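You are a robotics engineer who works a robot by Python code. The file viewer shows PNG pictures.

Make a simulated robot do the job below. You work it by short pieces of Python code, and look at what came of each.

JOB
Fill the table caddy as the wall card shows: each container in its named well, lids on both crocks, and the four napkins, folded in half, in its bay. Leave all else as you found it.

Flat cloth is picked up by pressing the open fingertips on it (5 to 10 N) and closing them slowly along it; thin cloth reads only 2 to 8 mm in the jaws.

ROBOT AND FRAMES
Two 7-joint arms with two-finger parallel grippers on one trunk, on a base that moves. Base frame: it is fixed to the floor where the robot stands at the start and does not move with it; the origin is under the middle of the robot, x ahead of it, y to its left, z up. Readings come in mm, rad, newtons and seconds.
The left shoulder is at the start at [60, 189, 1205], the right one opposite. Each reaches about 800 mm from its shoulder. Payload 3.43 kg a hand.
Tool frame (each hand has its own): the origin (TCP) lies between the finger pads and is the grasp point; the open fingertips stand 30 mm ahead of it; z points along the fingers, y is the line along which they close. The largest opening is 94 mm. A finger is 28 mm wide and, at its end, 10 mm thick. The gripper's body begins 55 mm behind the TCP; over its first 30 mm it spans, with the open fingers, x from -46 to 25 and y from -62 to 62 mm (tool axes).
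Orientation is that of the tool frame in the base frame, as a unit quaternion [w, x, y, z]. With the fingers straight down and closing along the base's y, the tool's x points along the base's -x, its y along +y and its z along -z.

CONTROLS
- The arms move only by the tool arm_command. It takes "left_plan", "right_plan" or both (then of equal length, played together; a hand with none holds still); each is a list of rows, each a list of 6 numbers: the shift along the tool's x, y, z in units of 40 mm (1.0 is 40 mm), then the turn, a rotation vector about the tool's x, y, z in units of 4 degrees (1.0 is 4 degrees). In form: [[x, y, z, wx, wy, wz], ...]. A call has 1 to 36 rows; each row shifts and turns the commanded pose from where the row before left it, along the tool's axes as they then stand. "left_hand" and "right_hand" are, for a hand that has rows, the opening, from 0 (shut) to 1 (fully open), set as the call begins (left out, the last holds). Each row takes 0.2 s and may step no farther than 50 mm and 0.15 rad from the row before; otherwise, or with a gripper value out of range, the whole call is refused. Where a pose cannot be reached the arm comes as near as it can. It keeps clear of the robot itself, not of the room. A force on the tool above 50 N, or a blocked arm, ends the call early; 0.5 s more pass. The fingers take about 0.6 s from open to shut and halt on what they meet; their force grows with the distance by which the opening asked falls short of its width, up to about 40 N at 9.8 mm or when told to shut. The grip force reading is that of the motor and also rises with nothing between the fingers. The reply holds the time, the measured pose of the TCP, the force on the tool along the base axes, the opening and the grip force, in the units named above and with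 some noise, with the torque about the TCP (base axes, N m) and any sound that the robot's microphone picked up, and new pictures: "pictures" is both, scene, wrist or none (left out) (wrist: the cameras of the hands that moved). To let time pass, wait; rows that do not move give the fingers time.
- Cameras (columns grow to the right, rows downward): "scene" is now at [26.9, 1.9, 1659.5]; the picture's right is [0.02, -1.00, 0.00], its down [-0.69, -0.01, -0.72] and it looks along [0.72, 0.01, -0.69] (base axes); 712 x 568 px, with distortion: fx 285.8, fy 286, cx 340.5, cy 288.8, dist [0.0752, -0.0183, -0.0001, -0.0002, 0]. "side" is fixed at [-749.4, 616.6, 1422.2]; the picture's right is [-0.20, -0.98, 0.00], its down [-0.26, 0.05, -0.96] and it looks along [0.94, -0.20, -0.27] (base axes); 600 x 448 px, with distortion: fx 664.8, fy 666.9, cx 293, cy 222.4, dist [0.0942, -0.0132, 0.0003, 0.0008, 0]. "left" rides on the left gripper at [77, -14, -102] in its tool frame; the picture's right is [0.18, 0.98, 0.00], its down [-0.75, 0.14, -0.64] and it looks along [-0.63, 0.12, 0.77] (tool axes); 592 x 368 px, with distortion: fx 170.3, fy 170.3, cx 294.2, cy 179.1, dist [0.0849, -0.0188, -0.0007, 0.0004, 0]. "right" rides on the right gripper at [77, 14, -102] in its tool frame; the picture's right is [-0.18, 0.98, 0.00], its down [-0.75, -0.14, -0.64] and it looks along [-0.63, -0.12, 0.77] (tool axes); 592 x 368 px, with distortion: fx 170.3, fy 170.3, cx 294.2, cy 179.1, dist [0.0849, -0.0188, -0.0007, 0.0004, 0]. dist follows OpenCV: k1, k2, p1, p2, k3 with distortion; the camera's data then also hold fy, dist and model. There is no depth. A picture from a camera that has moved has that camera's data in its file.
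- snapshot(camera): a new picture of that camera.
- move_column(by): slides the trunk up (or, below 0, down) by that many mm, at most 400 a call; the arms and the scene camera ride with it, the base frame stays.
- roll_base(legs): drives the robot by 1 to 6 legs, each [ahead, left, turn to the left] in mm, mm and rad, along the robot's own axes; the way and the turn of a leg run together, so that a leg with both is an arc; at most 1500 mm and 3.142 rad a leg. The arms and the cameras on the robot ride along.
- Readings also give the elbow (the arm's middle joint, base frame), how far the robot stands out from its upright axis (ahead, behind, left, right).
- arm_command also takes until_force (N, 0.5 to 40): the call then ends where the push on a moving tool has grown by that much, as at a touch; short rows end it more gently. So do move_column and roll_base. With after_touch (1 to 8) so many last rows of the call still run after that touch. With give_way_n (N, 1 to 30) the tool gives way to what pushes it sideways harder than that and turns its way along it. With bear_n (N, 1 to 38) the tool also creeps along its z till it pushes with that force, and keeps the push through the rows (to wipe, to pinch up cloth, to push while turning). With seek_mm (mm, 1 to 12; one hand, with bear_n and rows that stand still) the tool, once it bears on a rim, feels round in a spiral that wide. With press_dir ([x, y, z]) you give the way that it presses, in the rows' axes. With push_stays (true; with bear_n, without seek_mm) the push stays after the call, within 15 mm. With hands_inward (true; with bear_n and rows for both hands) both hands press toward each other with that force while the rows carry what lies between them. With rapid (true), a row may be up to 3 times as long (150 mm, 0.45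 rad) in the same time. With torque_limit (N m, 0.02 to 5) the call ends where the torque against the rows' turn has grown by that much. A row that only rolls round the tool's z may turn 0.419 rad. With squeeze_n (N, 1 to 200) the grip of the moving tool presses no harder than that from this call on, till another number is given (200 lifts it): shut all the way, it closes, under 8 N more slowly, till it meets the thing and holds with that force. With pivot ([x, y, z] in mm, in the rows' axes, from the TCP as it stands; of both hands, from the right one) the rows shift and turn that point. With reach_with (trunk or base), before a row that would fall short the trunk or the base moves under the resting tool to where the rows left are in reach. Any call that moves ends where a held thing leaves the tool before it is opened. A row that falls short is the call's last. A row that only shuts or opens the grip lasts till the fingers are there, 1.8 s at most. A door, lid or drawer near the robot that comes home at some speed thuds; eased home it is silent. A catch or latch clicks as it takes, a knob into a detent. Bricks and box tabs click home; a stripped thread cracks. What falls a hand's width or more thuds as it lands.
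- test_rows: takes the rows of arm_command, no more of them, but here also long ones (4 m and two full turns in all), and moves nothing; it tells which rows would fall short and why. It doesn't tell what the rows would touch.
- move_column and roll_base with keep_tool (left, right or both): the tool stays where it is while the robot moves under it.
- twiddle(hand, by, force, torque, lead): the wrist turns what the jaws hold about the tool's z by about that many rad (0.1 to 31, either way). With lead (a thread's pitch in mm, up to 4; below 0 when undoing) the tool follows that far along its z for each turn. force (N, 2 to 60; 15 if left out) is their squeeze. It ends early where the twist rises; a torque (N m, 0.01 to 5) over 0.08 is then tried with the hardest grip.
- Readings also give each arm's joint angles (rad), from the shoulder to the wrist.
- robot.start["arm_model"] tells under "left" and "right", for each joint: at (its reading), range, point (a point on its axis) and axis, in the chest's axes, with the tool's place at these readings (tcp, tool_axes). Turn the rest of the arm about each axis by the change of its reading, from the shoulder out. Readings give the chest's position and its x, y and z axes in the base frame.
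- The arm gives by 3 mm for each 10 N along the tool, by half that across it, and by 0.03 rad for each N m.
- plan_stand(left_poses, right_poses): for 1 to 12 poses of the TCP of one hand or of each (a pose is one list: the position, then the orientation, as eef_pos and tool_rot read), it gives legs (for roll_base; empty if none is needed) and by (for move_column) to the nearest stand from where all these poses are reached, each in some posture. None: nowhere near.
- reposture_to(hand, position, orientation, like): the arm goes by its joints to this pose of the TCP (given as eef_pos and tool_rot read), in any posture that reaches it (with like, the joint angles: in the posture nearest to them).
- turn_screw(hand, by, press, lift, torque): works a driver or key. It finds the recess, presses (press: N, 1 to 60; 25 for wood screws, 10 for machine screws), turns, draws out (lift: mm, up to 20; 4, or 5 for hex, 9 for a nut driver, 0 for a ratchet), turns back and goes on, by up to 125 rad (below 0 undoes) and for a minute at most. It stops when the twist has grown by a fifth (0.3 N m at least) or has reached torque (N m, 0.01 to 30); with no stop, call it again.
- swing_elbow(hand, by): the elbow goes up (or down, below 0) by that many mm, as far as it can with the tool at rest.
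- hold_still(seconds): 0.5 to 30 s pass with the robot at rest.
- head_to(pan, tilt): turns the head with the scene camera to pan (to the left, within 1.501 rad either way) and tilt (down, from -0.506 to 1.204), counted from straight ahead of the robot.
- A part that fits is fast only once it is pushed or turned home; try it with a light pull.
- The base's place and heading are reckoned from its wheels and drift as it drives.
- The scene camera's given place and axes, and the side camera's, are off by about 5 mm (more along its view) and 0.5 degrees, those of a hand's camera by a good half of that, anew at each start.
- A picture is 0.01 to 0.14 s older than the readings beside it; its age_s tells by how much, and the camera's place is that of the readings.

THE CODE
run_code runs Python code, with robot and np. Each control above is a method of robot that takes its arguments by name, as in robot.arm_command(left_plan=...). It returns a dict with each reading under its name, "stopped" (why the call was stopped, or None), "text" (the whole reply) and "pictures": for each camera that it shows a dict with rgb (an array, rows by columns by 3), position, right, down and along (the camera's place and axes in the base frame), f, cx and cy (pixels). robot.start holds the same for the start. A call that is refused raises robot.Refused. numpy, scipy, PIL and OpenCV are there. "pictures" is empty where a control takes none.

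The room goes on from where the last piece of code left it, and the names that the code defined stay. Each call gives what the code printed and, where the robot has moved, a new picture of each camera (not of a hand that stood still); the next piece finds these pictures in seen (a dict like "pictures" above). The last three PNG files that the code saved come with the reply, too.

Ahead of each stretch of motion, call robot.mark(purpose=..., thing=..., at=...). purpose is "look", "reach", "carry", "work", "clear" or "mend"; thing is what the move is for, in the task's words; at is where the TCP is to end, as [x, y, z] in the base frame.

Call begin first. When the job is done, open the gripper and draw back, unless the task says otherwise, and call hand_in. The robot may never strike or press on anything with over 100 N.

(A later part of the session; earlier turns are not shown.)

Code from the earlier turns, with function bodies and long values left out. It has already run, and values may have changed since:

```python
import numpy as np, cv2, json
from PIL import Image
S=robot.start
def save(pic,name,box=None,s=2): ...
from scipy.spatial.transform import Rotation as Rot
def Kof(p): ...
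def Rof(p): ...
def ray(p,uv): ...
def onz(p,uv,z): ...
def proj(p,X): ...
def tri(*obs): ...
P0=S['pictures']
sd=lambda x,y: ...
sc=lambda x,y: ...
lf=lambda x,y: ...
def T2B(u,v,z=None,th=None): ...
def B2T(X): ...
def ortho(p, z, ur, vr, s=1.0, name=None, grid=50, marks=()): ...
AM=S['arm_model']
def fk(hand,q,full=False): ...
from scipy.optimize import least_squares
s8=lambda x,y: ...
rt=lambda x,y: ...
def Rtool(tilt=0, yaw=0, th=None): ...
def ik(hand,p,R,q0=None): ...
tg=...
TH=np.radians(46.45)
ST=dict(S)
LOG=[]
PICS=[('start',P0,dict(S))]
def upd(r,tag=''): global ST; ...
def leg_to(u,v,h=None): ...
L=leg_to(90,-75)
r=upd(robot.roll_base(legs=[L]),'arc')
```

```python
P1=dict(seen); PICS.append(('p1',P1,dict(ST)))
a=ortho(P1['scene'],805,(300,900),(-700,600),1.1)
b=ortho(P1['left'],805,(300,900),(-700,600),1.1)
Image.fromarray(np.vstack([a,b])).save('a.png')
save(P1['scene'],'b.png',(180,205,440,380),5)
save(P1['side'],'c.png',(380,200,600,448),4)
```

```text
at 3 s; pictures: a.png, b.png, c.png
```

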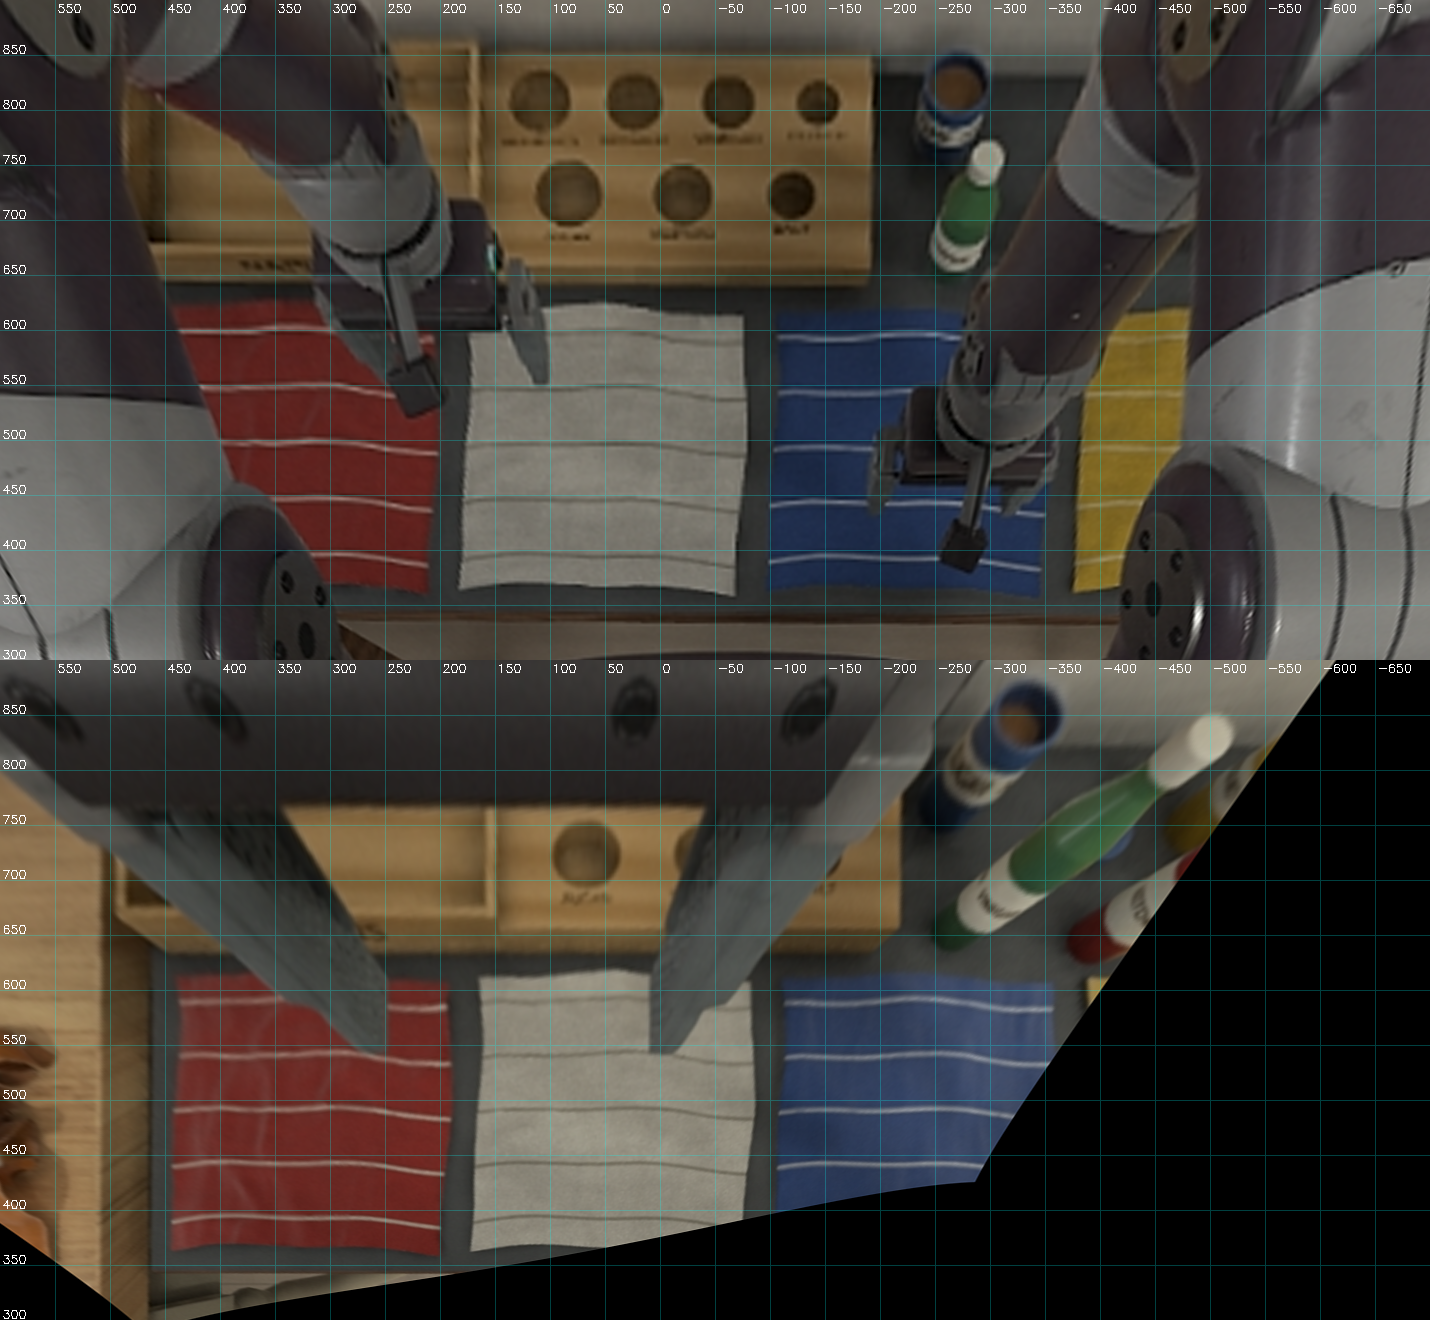

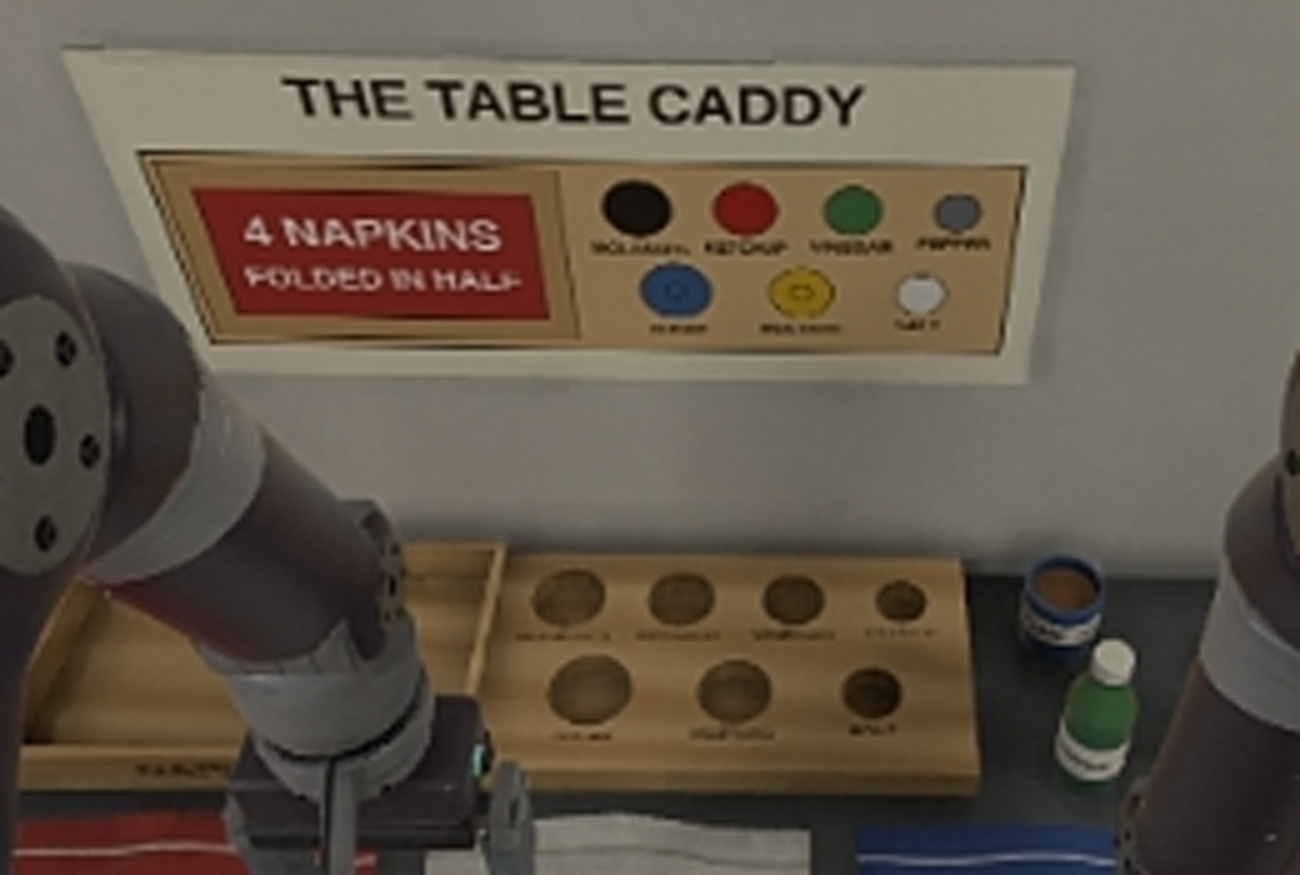

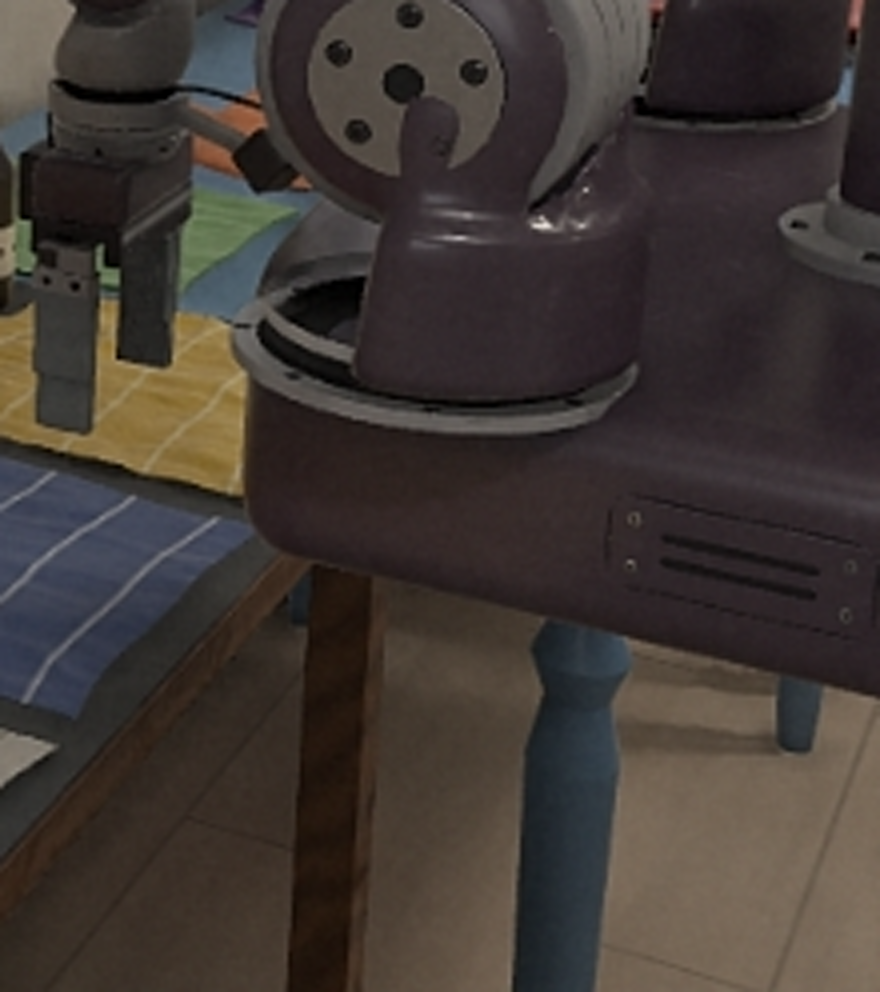

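```python
def onv(p,uv,v):
    o,d=ray(p,uv);o=B2T(o);d=B2T(d);return o+d*(v-o[1])/d[1]
def onu(p,uv,u):
    o,d=ray(p,uv);o=B2T(o);d=B2T(d);return o+d*(u-o[0])/d[0]
for v in (20,-30,-80): print('picture edge',v,onv(P1['side'],(599,445),v), 'start column', onz(P0['side'],(597,420),900))
print('chest underside',onv(P1['side'],(455,339),175),onv(P1['side'],(598,372),175),'front',onv(P1['side'],(442,320),150))
```

```text
picture edge 20 [  8.9  20.  863.4] start column [ -3.6  23.9 900. ]
picture edge -30 [ 13.  -30.  833.9] start column [ -3.6  23.9 900. ]
picture edge -80 [ 17.2 -80.  804.4] start column [ -3.6  23.9 900. ]
chest underside [ 172.8  175.  1043.9] [   5.6  175.  1046.1] front [ 199.6  150.  1054.8]
at 3 s; pictures: none, as the robot has not moved
```

```python
robot.mark(purpose='reach',thing='vinegar bottle',at=T2B(275+311,-78-158,937).tolist())
L=leg_to(275,-78);print(L)
r=upd(robot.roll_base(legs=[L]),'in');print(r['text'])
print(B2T(ST['robot x, y, heading']))
```

```text
[183.28261253366608, 3.0302856590706435, 0.013705437551366106]
t: 4.6
left_eef_pos: [363.9, 552.1, 1030.6]
left_tool_rot: [0.001, -0.396, 0.918, -0.001]
left_ft_force: [-0.1, -0.2, 0.3]
left_torque: [0.04, -0.02, 0.0]
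left_opening: 94.1
left_grasp_force: 0.0
left_joint angles: [0.014, 0.229, 0.419, 2.044, 0.007, 0.447, -0.014]
left_elbow: [259.9, 439.9, 1464.9]
right_eef_pos: [576.0, 267.0, 936.7]
right_tool_rot: [-0.005, -0.395, 0.919, -0.003]
right_ft_force: [-0.1, 0.3, 0.2]
right_torque: [-0.03, -0.02, 0.01]
right_opening: 94.1
right_grasp_force: 0.0
right_joint angles: [-0.124, 0.384, 0.593, 2.135, -0.003, 0.038, 0.127]
right_elbow: [550.0, 231.9, 1412.0]
trunk travel left (down, up): [-777.0, 213.0]
robot x, y, heading: [248.4, 150.6, 0.811]
stands out: [410.0, 250.0, 260.0, 270.0]
chest position: [248.6, 152.0, 1204.5]
chest axes: [[0.6902, 0.7236, -0.0027], [-0.7236, 0.6902, -0.0002], [0.0017, 0.0021, 1.0]]
head pan, tilt: [0.019, 0.766]
[280.3 -76.3   0.8]
at 5 s; pictures: scene, right, left, side
```

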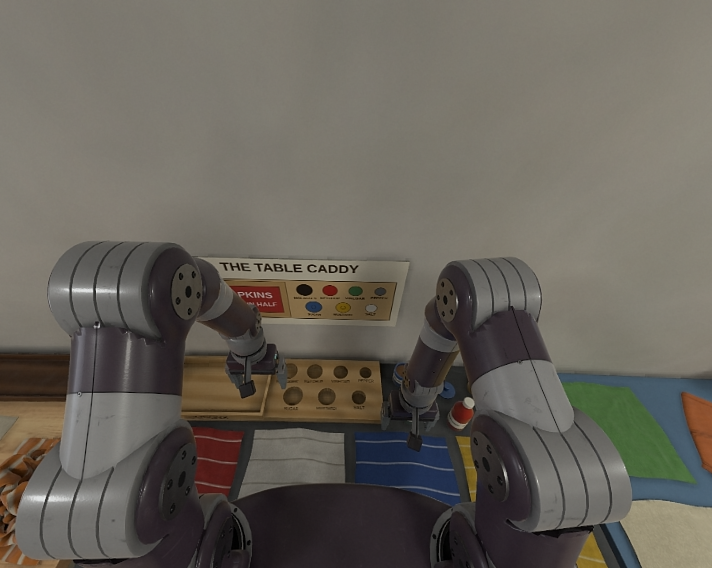

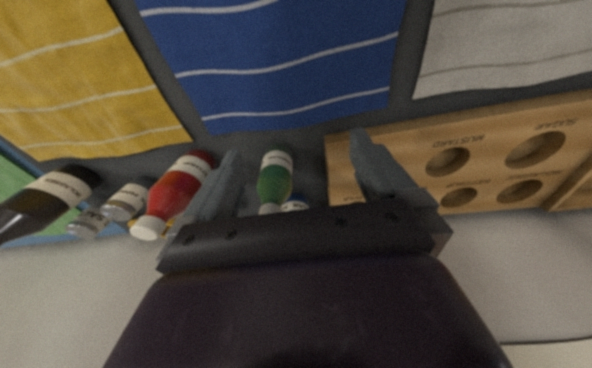

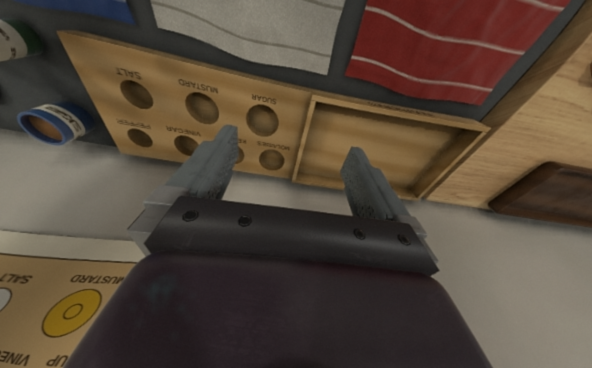

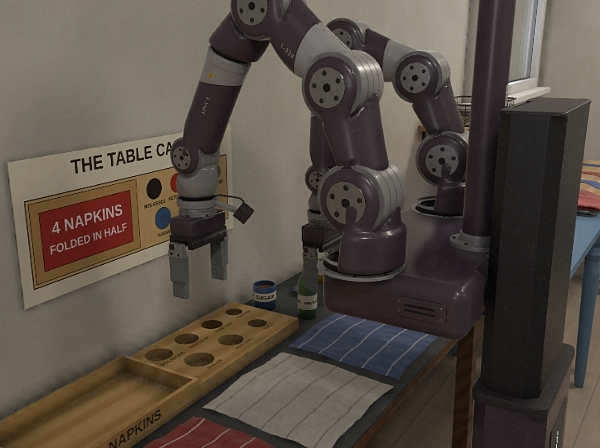

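```python
def snap(cam,n=4):
    ps=[robot.snapshot(camera=cam) for _ in range(n)]
    pp=[p['pictures'][cam] for p in ps]
    out=dict(pp[-1]); out['rgb']=np.mean([p['rgb'].astype(np.float32) for p in pp],0).round().astype(np.uint8)
    for k in('position','right','down','along'): out[k]=np.mean([p[k] for p in pp],0)
    out['cam']=cam
    if cam in('left','right'):
        src=[p if cam+'_eef_pos' in p else ST for p in ps]
        out['tcp']=np.mean([p[cam+'_eef_pos'] for p in src],0)
        out['Rt']=Rot.from_quat([np.roll(p[cam+'_tool_rot'],-1) for p in src]).mean().as_matrix()
    return out
r=robot.snapshot(camera='right');print({k:v for k,v in r.items() if k!='pictures'})
P2={c:snap(c) for c in('scene','left','right','side')}
ims=[ortho(P2[c],835,(600,850),(-320,220),2.5) for c in('scene','left','right','side')]
Image.fromarray(np.vstack(ims[:2])).save('a.png');Image.fromarray(np.vstack(ims[2:])).save('b.png')
save(P2['right'],'c.png',(0,120,340,260),4)
print(robot.snapshot(camera='right').get('t'))
```

```text
{'stopped': None, 'text': 'taken', 'taken': ''}
None
at 5 s; pictures: a.png, b.png, c.png
```

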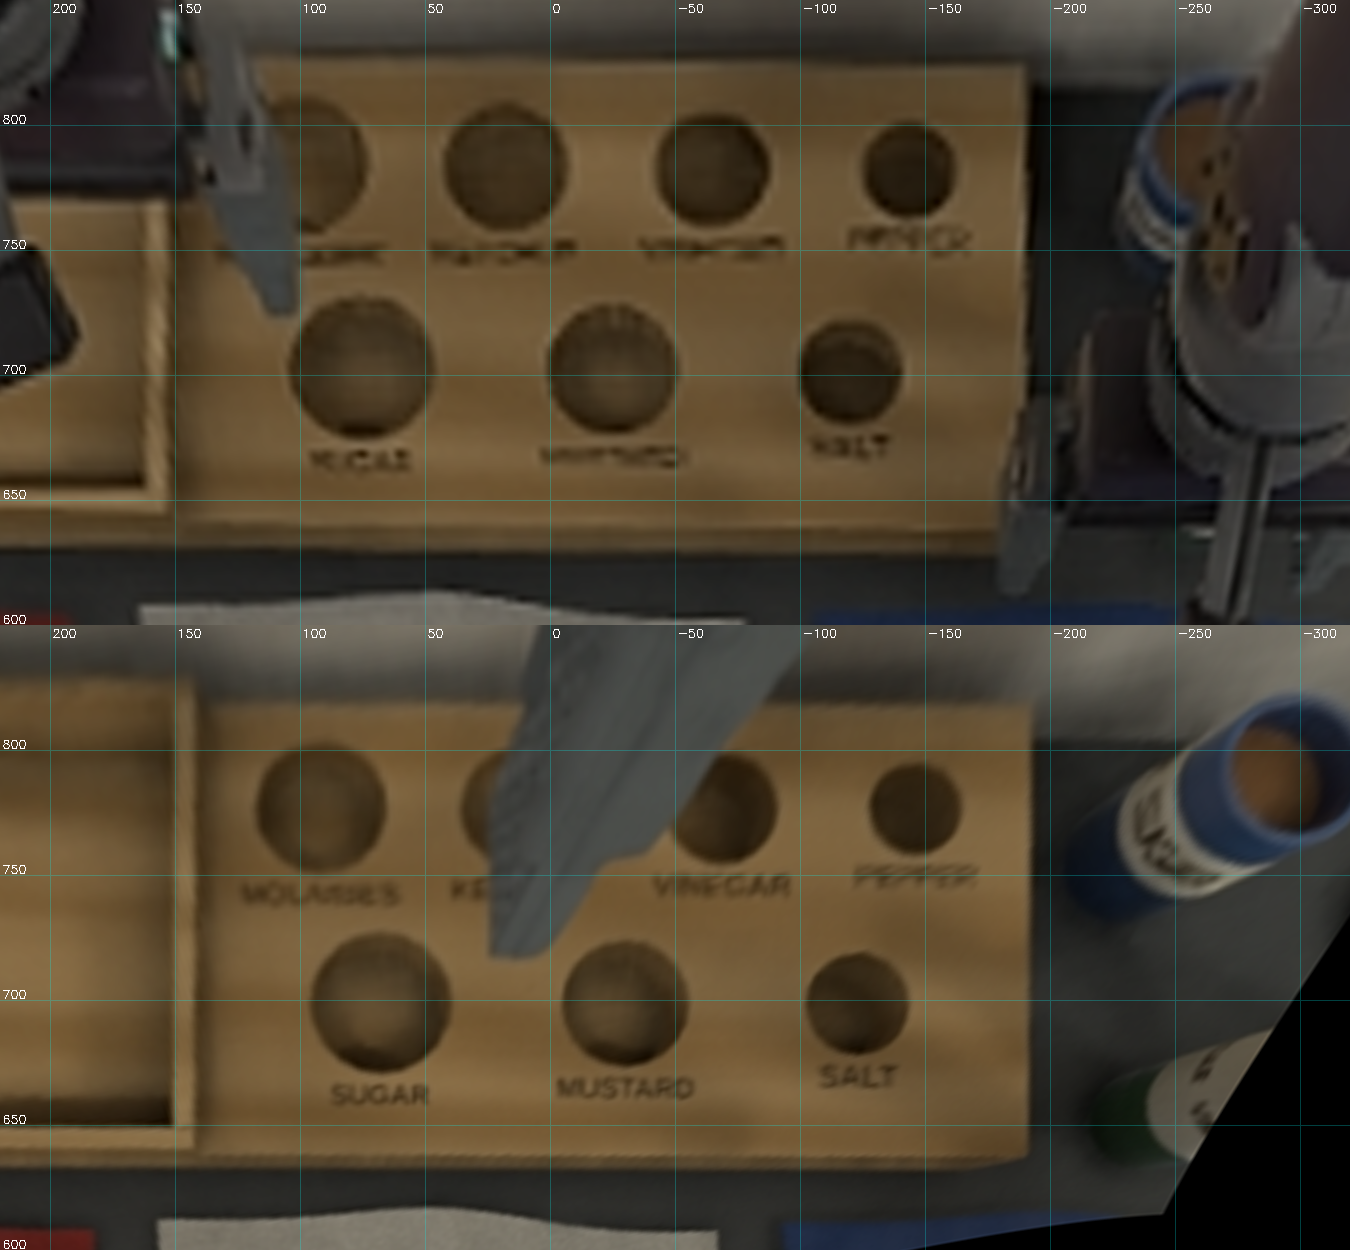

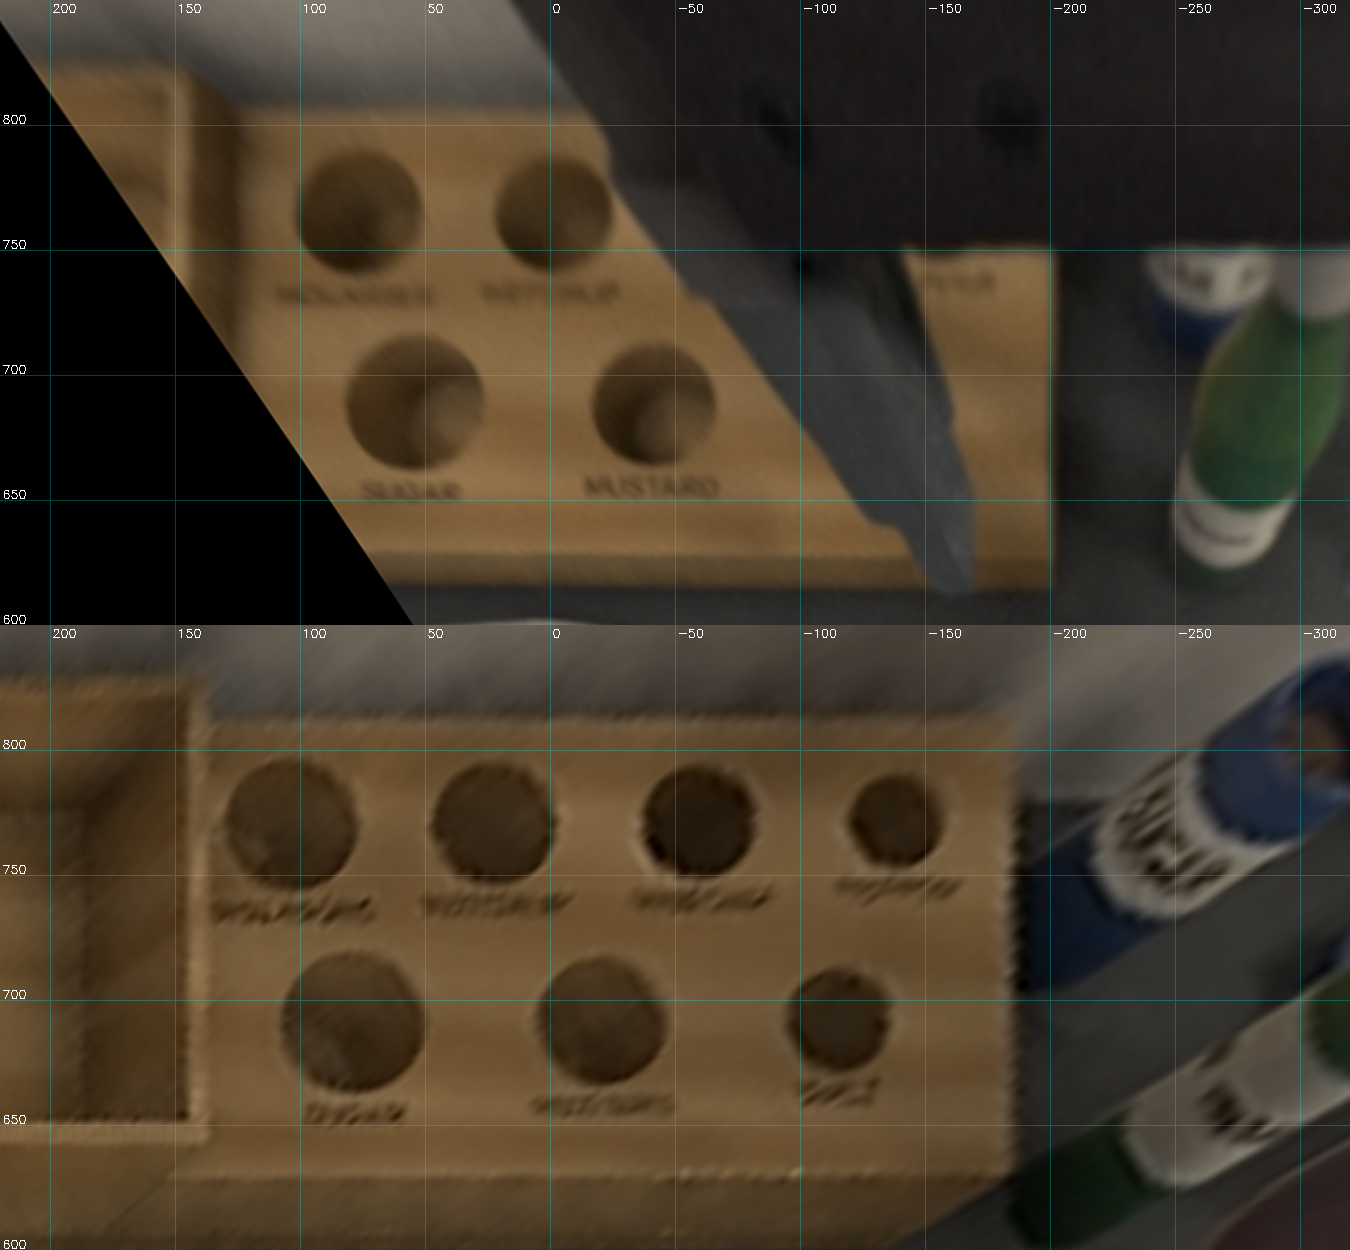

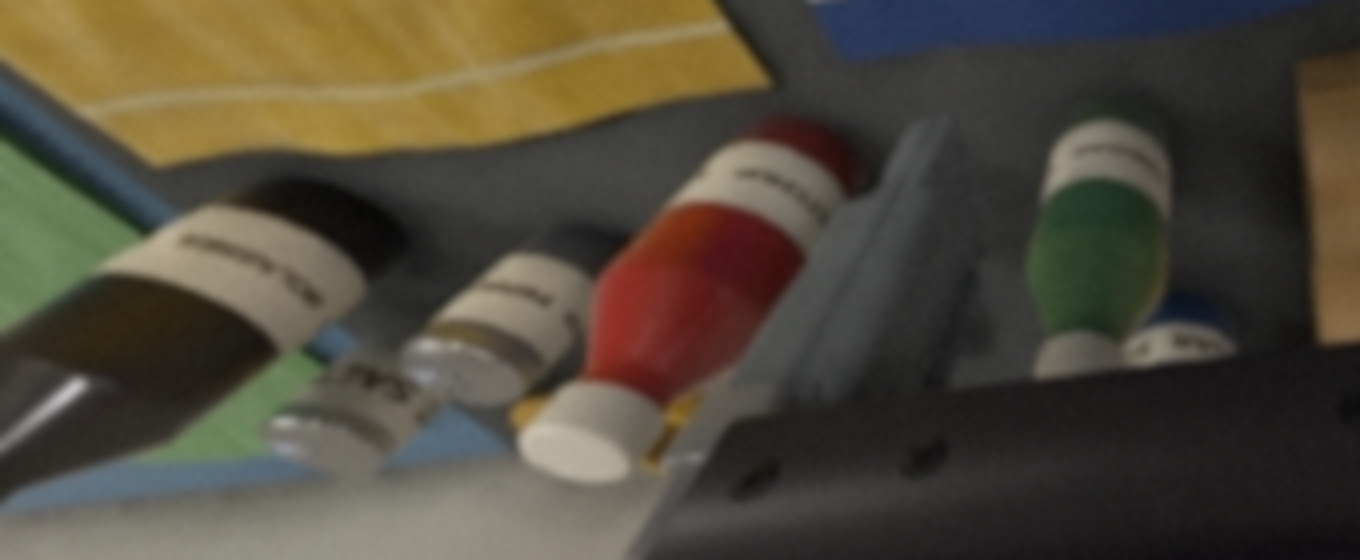

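```python
def q2R(q): return Rot.from_quat(np.roll(q,-1)).as_matrix()
def R2q(R): return np.roll(Rot.from_matrix(R).as_quat(),1)
MOUNT={}
for h in('left','right'):
    ms=[]
    for tag,pp,st in [('s',P0,S)]+[x for x in PICS if x[0]=='p1']+[('p2',P2,ST)]:
        p=pp[h];Rt=q2R(st[h+'_tool_rot']);t=np.array(st[h+'_eef_pos'])
        ms.append((Rt.T@(p['position']-t),Rof(p)@Rt))
        print(h,ms[-1][0],np.round(ms[-1][1]*1000).ravel())
    MOUNT[h]=(np.mean([m[0] for m in ms],0),Rot.from_matrix([m[1] for m in ms]).mean().as_matrix())
def toolcam(h,p,d=None):
    c,Rm=MOUNT[h]
    if d is not None: c=c+d[:3];Rm=Rm@Rot.from_rotvec(d[3:]).as_matrix().T
    q=dict(p);q['position']=c;q['right'],q['down'],q['along']=Rm;return q
def overlay(p,polys,name,box=None,s=4,col=(255,0,255),gain=1.0):
    im=p['rgb'];box=box or (0,0,im.shape[1],im.shape[0])
    im=cv2.resize(np.ascontiguousarray(im[box[1]:box[3],box[0]:box[2]]),None,fx=s,fy=s,interpolation=cv2.INTER_CUBIC)
    if gain!=1: im=np.clip(im.astype(float)*gain,0,255).astype(np.uint8)
    for X in polys:
        uv=(proj(p,X)-box[:2]+.5)*s-.5
        if np.abs(uv).max()>2e4: continue
        if len(uv)==1: cv2.drawMarker(im,tuple(int(round(a)) for a in uv[0]),col,cv2.MARKER_CROSS,9,1)
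        else: cv2.polylines(im,[np.round(uv*16).astype(np.int32)],False,col,1,cv2.LINE_AA,4)
    if name: Image.fromarray(im).save(name)
    return im
def fingers(op):
    out=[]
    for sg in(1,-1):
        y=sg*op/2
        out.append([[14,y,-40],[14,y,30],[-14,y,30],[-14,y,-40]]);out.append([[14,y,30],[14,y+sg*10,30],[14,y+sg*10,0]])
    out.append([[25,-62,-55],[25,62,-55]]);out.append([[0,0,0]])
    return out
overlay(toolcam('right',P2['right']),fingers(94),'a.png',(150,110,460,280),4,gain=1.6)
overlay(toolcam('left',P2['left']),fingers(94),'b.png',(130,110,440,280),4,gain=1.6);
```

```text
left [  77.6  -14.6 -101.9] [ 184.  983.   -1. -754.  140. -642. -631.  119.  766.]
left [  77.6  -14.3 -102. ] [ 184.  983.    1. -754.  141. -642. -631.  117.  767.]
left [  77.8  -14.3 -101.7] [ 184.  983.    1. -752.  142. -643. -633.  118.  766.]
right [  77.1   14.1 -102. ] [-185.  983.   -1. -753. -142. -643. -632. -118.  766.]
right [  77.5   14.  -102.1] [-184.  983.    1. -753. -140. -643. -632. -119.  766.]
right [  77.7   13.8 -102.2] [-186.  983.    0. -752. -142. -643. -632. -120.  766.]
at 5 s; pictures: a.png, b.png
```

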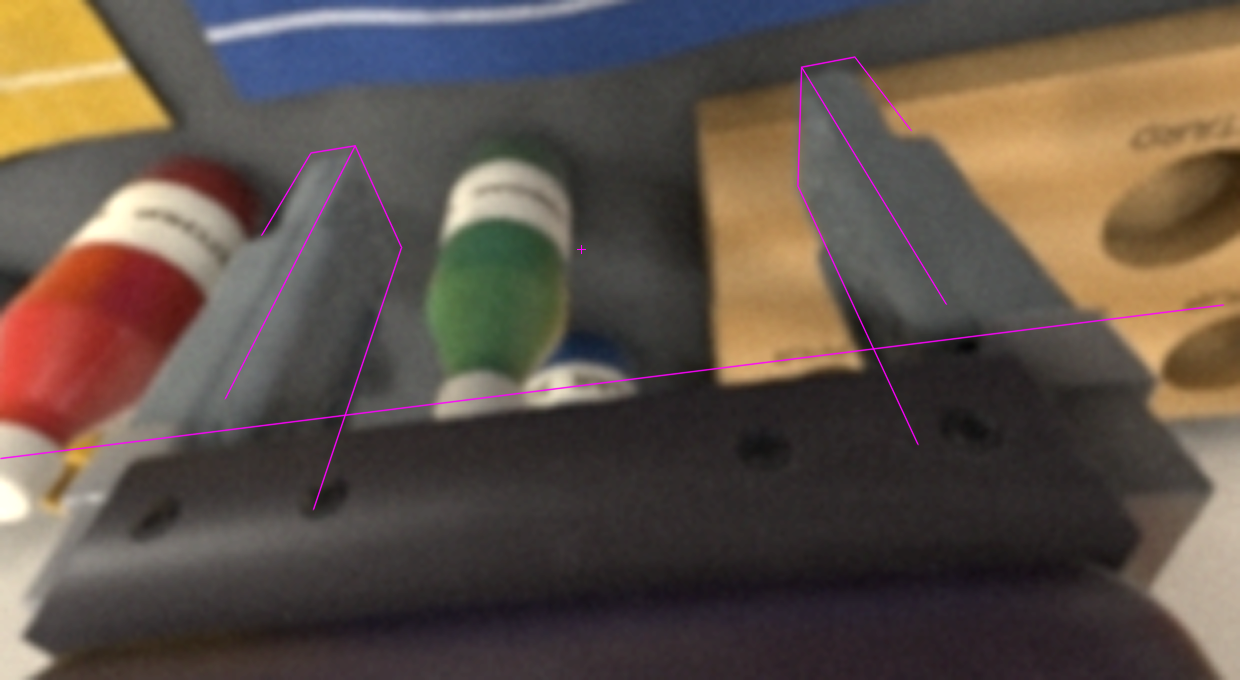

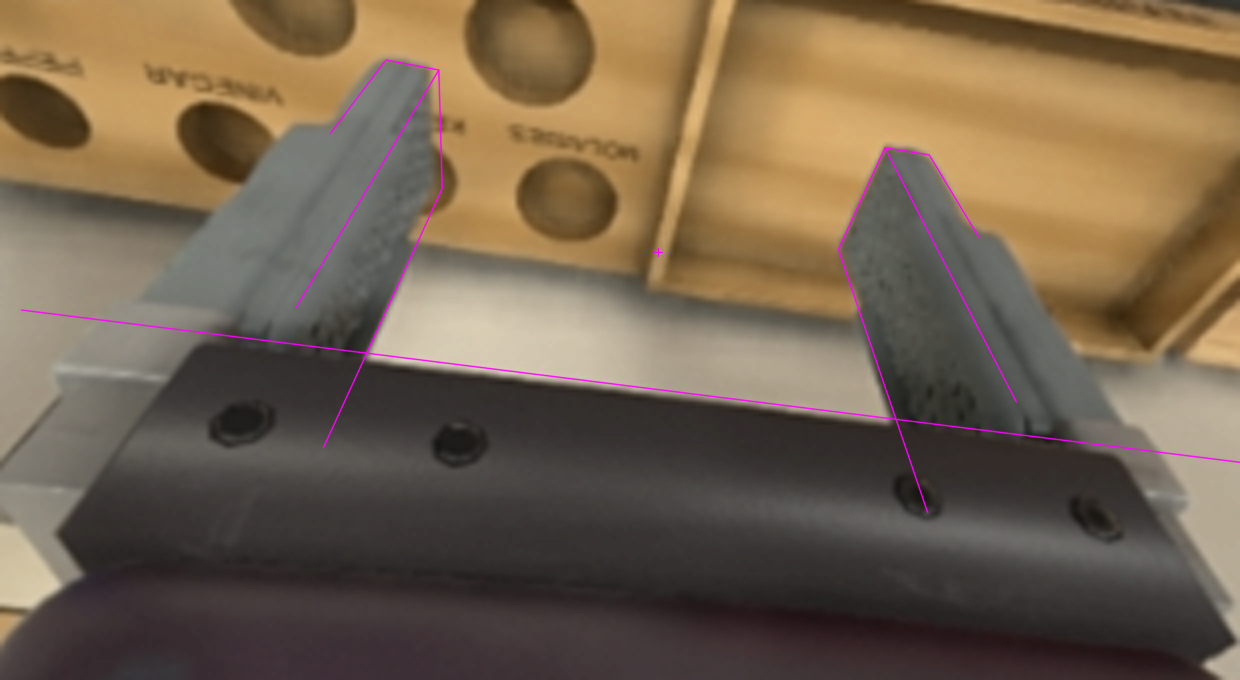

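```python
from scipy.ndimage import map_coordinates,gaussian_filter,gaussian_filter1d
RT=Rot.from_euler('z',TH).as_matrix()   # table->base
def toT(p):
    q=dict(p);q['position']=RT.T@p['position']
    R=Rof(p)@RT;q['right'],q['down'],q['along']=R
    if 'tcp' in p: q['tcp']=RT.T@p['tcp'];q['Rt']=RT.T@p['Rt']
    return q
def circ(c,r,a0=0,a1=360,n=48):
    a=np.radians(np.linspace(a0,a1,n));return np.stack([c[0]+r*np.cos(a),c[1]+r*np.sin(a),np.full(n,float(c[2]))],1)
def edges(p,X,w=2.5,sig=0.6):
    # strongest edge along the normals of the projected curve X
    uv=proj(p,X);t=np.gradient(uv,axis=0);t/=np.linalg.norm(t,axis=1)[:,None]+1e-9;n=np.stack([t[:,1],-t[:,0]],1)
    if 'sm' not in p: p['sm']=gaussian_filter(p['rgb'].astype(float),(sig,sig,0))
    s=np.arange(-w-.5,w+.51,.125);pts=uv[:,None]+s[None,:,None]*n[:,None]
    pr=np.stack([map_coordinates(p['sm'][...,k],[pts[...,1],pts[...,0]],order=3,mode='nearest') for k in range(3)],-1)
    g=np.linalg.norm(np.gradient(pr,s,axis=1),axis=2);g=gaussian_filter1d(g,2,axis=1)
    i=g[:,4:-4].argmax(1)+4;gm=g[np.arange(len(i)),i]
    H,W=p['rgb'].shape[:2]
    ok=(i>4)&(i<len(s)-5)&(uv[:,0]>3)&(uv[:,0]<W-4)&(uv[:,1]>3)&(uv[:,1]<H-4)&(gm>2.5)
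    return uv+s[i][:,None]*n,n,ok
def fitmodel(views,model,x0,ws=(4,2.5,1.5),prior=None,mask=None):
    # model(x,p)-> list of curves
    x=np.array(x0,float)
    for w in ws:
        obs=[]
        for p in views:
            o=[]
            for X in model(x,p):
                e,n,ok=edges(p,X,w)
                if mask: ok&=mask(p,e)
                o.append((e,n,ok))
            obs.append(o)
        def f(x):
            r=[(((proj(p,X)-e)*n).sum(1))[ok] for p,o in zip(views,obs) for X,(e,n,ok) in zip(model(x,p),o)]
            if prior is not None: r.append((x-np.array(x0))/np.array(prior)*0.3)
            return np.concatenate(r)
        s=least_squares(f,x,loss='soft_l1',f_scale=0.25,x_scale='jac');x=s.x
    return x,float(np.median(np.abs(s.fun))),len(s.fun),obs
Q2={c:toT(P2[c]) for c in P2}
W0={'mol':(777,92,26),'ket':(777,11,24.5),'vin':(777,-69,22.5),'pep':(777,-146,18.5),'sug':(699,68,28),'mus':(699,-30,25),'sal':(699,-123,20.5)}
off={'scene':(5,5),'side':(-7,10),'left':(0,0),'right':(-6,-4)}
zz={'scene':835,'side':835,'left':835,'right':828}
WF={}
for c in Q2:
    for k,(u,v,r_) in W0.items():
        if (c,k) in[('scene','mol'),('left','ket'),('left','vin'),('right','vin'),('right','pep'),('right','sal')]:continue
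        x,e,n,_=fitmodel([Q2[c]],lambda x,p:[circ((x[0],x[1],zz[c]),x[2])],(u+off[c][0],v+off[c][1],r_))
        WF[c,k]=x;print(c,k,np.round(x,1),round(e,2),n)
```

```text
scene ket [783.2  17.7  25.1] 0.01 48
scene vin [782.2 -64.6  22.8] 0.11 48
scene pep [ 781.9 -143.5   18.8] 0.06 48
scene sug [703.   75.2  28.9] 0.12 48
scene mus [702.3 -24.8  26.1] 0.06 48
scene sal [ 701.3 -119.9   20.9] 0.1 48
left mol [777.   91.7  26. ] 0.01 48
left pep [ 776.5 -145.9   18.3] 0.01 48
left sug [699.   67.8  28.1] 0.01 48
left mus [698.7 -30.   25.2] 0.03 48
left sal [ 698.5 -122.9   20.4] 0.06 48
right mol [773.8  86.7  26. ] 0.14 48
right ket [773.1   6.   23.9] 0.13 48
right sug [694.9  63.6  28.3] 0.24 48
right mus [693.9 -35.3  25.3] 0.14 48
side mol [770.2 103.6  26.5] 0.03 48
side ket [770.6  22.4  24.5] 0.11 48
side vin [771.2 -59.2  22.5] 0.12 48
side pep [ 771.5 -138.2   18.4] 0.11 48
side sug [691.1  79.   28.5] 0.1 48
side mus [691.7 -20.4  25.5] 0.12 48
side sal [ 692.  -115.1   20.5] 0.11 48
at 5 s; pictures: none, as the robot has not moved
```

```python
ZT=828.
WELL={'mol':(773.8,88,26.5),'ket':(773.5,6.8,24.5),'vin':(773.3,-74.8,22.5),'pep':(773,-153.8,18.5),'sug':(694.5,63.8,28.5),'mus':(694.3,-35.6,25.5),'sal':(694,-130.3,20.5)}
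def shifted(p,d):
    q=dict(p);q['position']=p['position']+d[:3]
    R=Rof(p)@Rot.from_rotvec(d[3:6]).as_matrix().T;q['right'],q['down'],q['along']=R;return q
def register(p,names,d0=(0,0,0),ps=5,rs=0.009,ws=(4,2.5,1.5),extra=()):
    d=np.r_[d0,0,0,0].astype(float);cs=[circ((WELL[k][0],WELL[k][1],ZT),WELL[k][2]) for k in names]+list(extra)
    edges(p,cs[0])
    for w in ws:
        q=shifted(p,d);ob=[edges(q,X,w) for X in cs]
        def f(d):
            q=shifted(p,d)
            return np.concatenate([((proj(q,X)-e)*n).sum(1)[ok] for X,(e,n,ok) in zip(cs,ob)]+[0.6*d[:3]/ps,0.6*d[3:]/rs])
        s=least_squares(f,d,loss='soft_l1',f_scale=.25,x_scale='jac');d=s.x
    print('reg',np.round(d[:3],1),np.round(d[3:]*1000,1),round(float(np.median(np.abs(s.fun))),2))
    return shifted(p,d)
ALL=list(WELL)
R_side0=register(toT(P0['side']),ALL,(3,-15,-7));R_side1=register(toT(P1['side']),ALL,(3,-15,-7));R_side2=register(Q2['side'],ALL,(3,-15,-7))
R_sc1=register(toT(P1['scene']),ALL,(-9,-11,-7));R_sc2=register(Q2['scene'],ALL[1:],(-9,-11,-7))
R_l2=register(Q2['left'],['mol','pep','sug','mus','sal'],(-4,-4,-5))
R_r2=register(Q2['right'],['mol','ket','sug','mus'])
R_sc0=register(toT(P0['scene']),['vin','pep','sal'],(-10,-15,-7))
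def bottle(c,r,z0,zs,zn,zc,rc=11.5):
    return [circ((c[0],c[1],z),q) for z,q in[(z0,r),(zs,r),(zn,rc),(zc,rc)]]
s8T=lambda x,y:(R_side1,(240+(x+.5)/8-.5,230+(y+.5)/8-.5))
s8T0=lambda x,y:(R_side0,(240+(x+.5)/8-.5,230+(y+.5)/8-.5))
scT=lambda x,y:(R_sc0,(140+(x+.5)/4-.5,220+(y+.5)/4-.5))
sc1=lambda x,y:(R_sc1,(180+(x+.5)/5-.5,205+(y+.5)/5-.5))
r2=lambda x,y:(R_r2,((x+.5)/4-.5,120+(y+.5)/4-.5))
print('vin top',tri(s8T0(541,261),sc1(1113,657)))
print('sug rim',tri(s8T0(198,428),sc1(1064,586)))
print('ket top',tri(s8T0(785,133),scT(587,303),r2(577,454)))
print('pep top',tri(scT(673,275),r2(462,372)))
print('sal top',tri(scT(723,211),r2(325,440)))
print('mus rim',tri(s8T0(636,243),scT(606,262)))
save(R_side1,'a.png',(290,215,400,330),10)
print('mol top',tri(scT(758,194),(R_side1,(375.5,226))))
print('caddy foot',tri((R_side0,(298.2,330.0)),sc1(977,794)),tri((R_side0,(298,318)),sc1(979,775)))
```

```text
reg [ 7.8 -9.1 -4. ] [ 1.4  0.6 -6.5] 0.12
reg [ 7.7 -9.  -3.7] [ 1.5  0.6 -6.5] 0.12
reg [ 8.1 -9.2 -4. ] [ 1.2  0.9 -6.5] 0.12
reg [11.7 -4.6 -0.9] [-8.9 19.3 -1.5] 0.12
reg [10.4 -2.2 -3.3] [-10.4  19.7   0.7] 0.12
reg [-5.9 -3.  -1.8] [-0.9  1.9 -1.2] 0.12
reg [-0.6 -2.6  0.2] [-0.2 -5.5  7.3] 0.13
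reg [ 4.3 -7.1 -0.8] [ -1.4  14.9 -11. ] 0.11
vin top (array([ 652.5, -273.9,  930. ]), [0.2, 0.2])
sug rim (array([ 764.4, -266.9,  859.8]), [0.6, 0.6])
ket top (array([ 643.8, -404.3,  933.8]), [0.7, 0.2, 0.8])
pep top (array([ 674.7, -525.2,  863.4]), [0.3, 0.3])
sal top (array([ 715. , -632.1,  854.1]), [2.0, 2.0])
mus rim (array([ 744.2, -495.6,  854.6]), [0.4, 0.4])
mol top (array([ 639.8, -612.1,  935.5]), [1.4, 1.4])
caddy foot (array([ 633.2, -201. ,  798.4]), [1.2, 1.2]) (array([ 631.5, -199.2,  827.1]), [0.0, 0.0])
at 5 s; pictures: a.png
```

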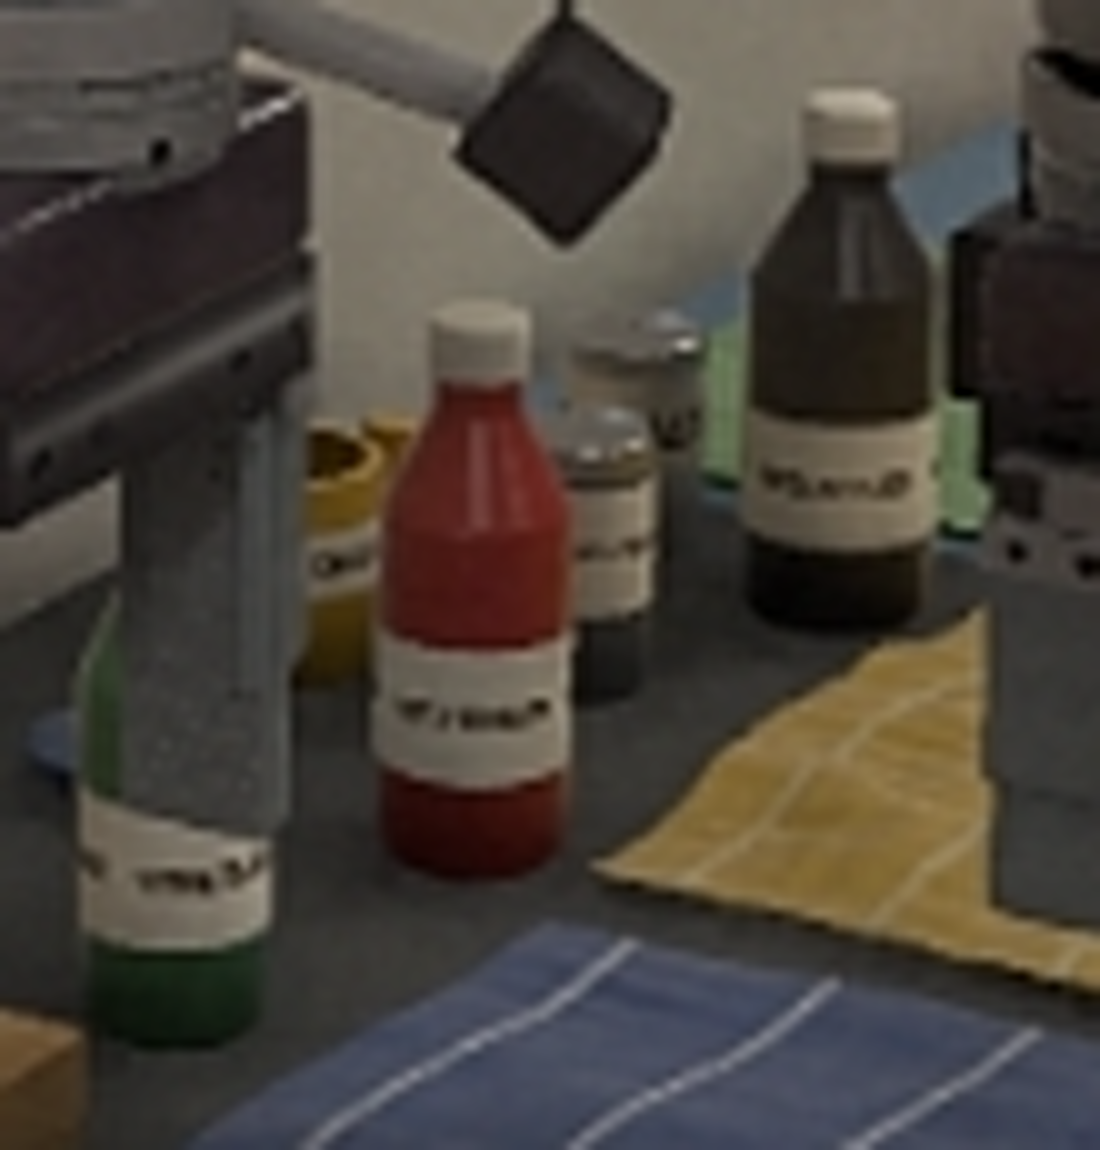

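```python
def facing(p,c,r,z,half=None,n=24,trim=8):
    d=p['position'][:2]-np.array(c[:2]);a=np.degrees(np.arctan2(d[1],d[0]))
    lim=np.degrees(np.arccos(min(.99,r/np.linalg.norm(d))))-trim if half is None else half
    return circ((c[0],c[1],z),r,a-lim,a+lim,n)
def away(p,c,r,z,half=85,n=24):
    d=p['position'][:2]-np.array(c[:2]);a=np.degrees(np.arctan2(d[1],d[0]))+180
    return circ((c[0],c[1],z),r,a-half,a+half,n)
def sides(p,c,r,z0,z1,n=14):
    d=p['position'][:2]-np.array(c[:2]);a=np.arctan2(d[1],d[0]);b=np.arccos(min(.99,r/np.linalg.norm(d)))
    return [np.stack([np.full(n,c[0]+r*np.cos(a+s*b)),np.full(n,c[1]+r*np.sin(a+s*b)),np.linspace(z0,z1,n)],1) for s in(1,-1)]
def m_bottle(x,p):
    u,v,r,zl0,zl1,zc,rc=x;c=(u,v)
    return [facing(p,c,r,zl0),facing(p,c,r,zl1)]+sides(p,c,r,zl0+3,zl1-3)+[away(p,c,rc,zc,n=12)]+sides(p,c,rc,zc-14,zc-3,6)
x,e,n,_=fitmodel([R_side0,R_sc1,R_r2],m_bottle,(652,-274,21.5,822,858,930,12));print('vin',x,e,n);XV=x
x,e,n,_=fitmodel([R_side0,R_sc0,R_r2,R_sc2],m_bottle,(644,-404,23.5,822,858,934,12));print('ket',x,e,n);XK=x
x,e,n,_=fitmodel([R_side1,R_sc0,R_r2],m_bottle,(640,-612,25,822,858,934,12));print('mol',x,e,n);XM=x
for nm,p,box,s in[('a.png',R_side0,(240,215,400,330),8),('b.png',R_r2,(0,130,340,260),4)]:
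    overlay(p,m_bottle(XV,p)+m_bottle(XK,p)+m_bottle(XM,p)+[facing(p,x,x[2]-.5,798) for x in(XV,XK,XM)]+[facing(p,x,x[2]-.5,888) for x in(XV,XK,XM)],nm,box,s,gain=1.5)
```

```text
vin [ 653.4 -274.7   22.7  824.2  858.9  929.4   12.3] 0.1463202151663498 276
ket [ 643.3 -402.9   24.5  823.   858.2  934.5   12.3] 0.21143187050381518 374
mol [ 640.9 -610.3   26.5  821.   856.5  937.3   12.4] 0.19349827438632716 270
at 5 s; pictures: a.png, b.png
```

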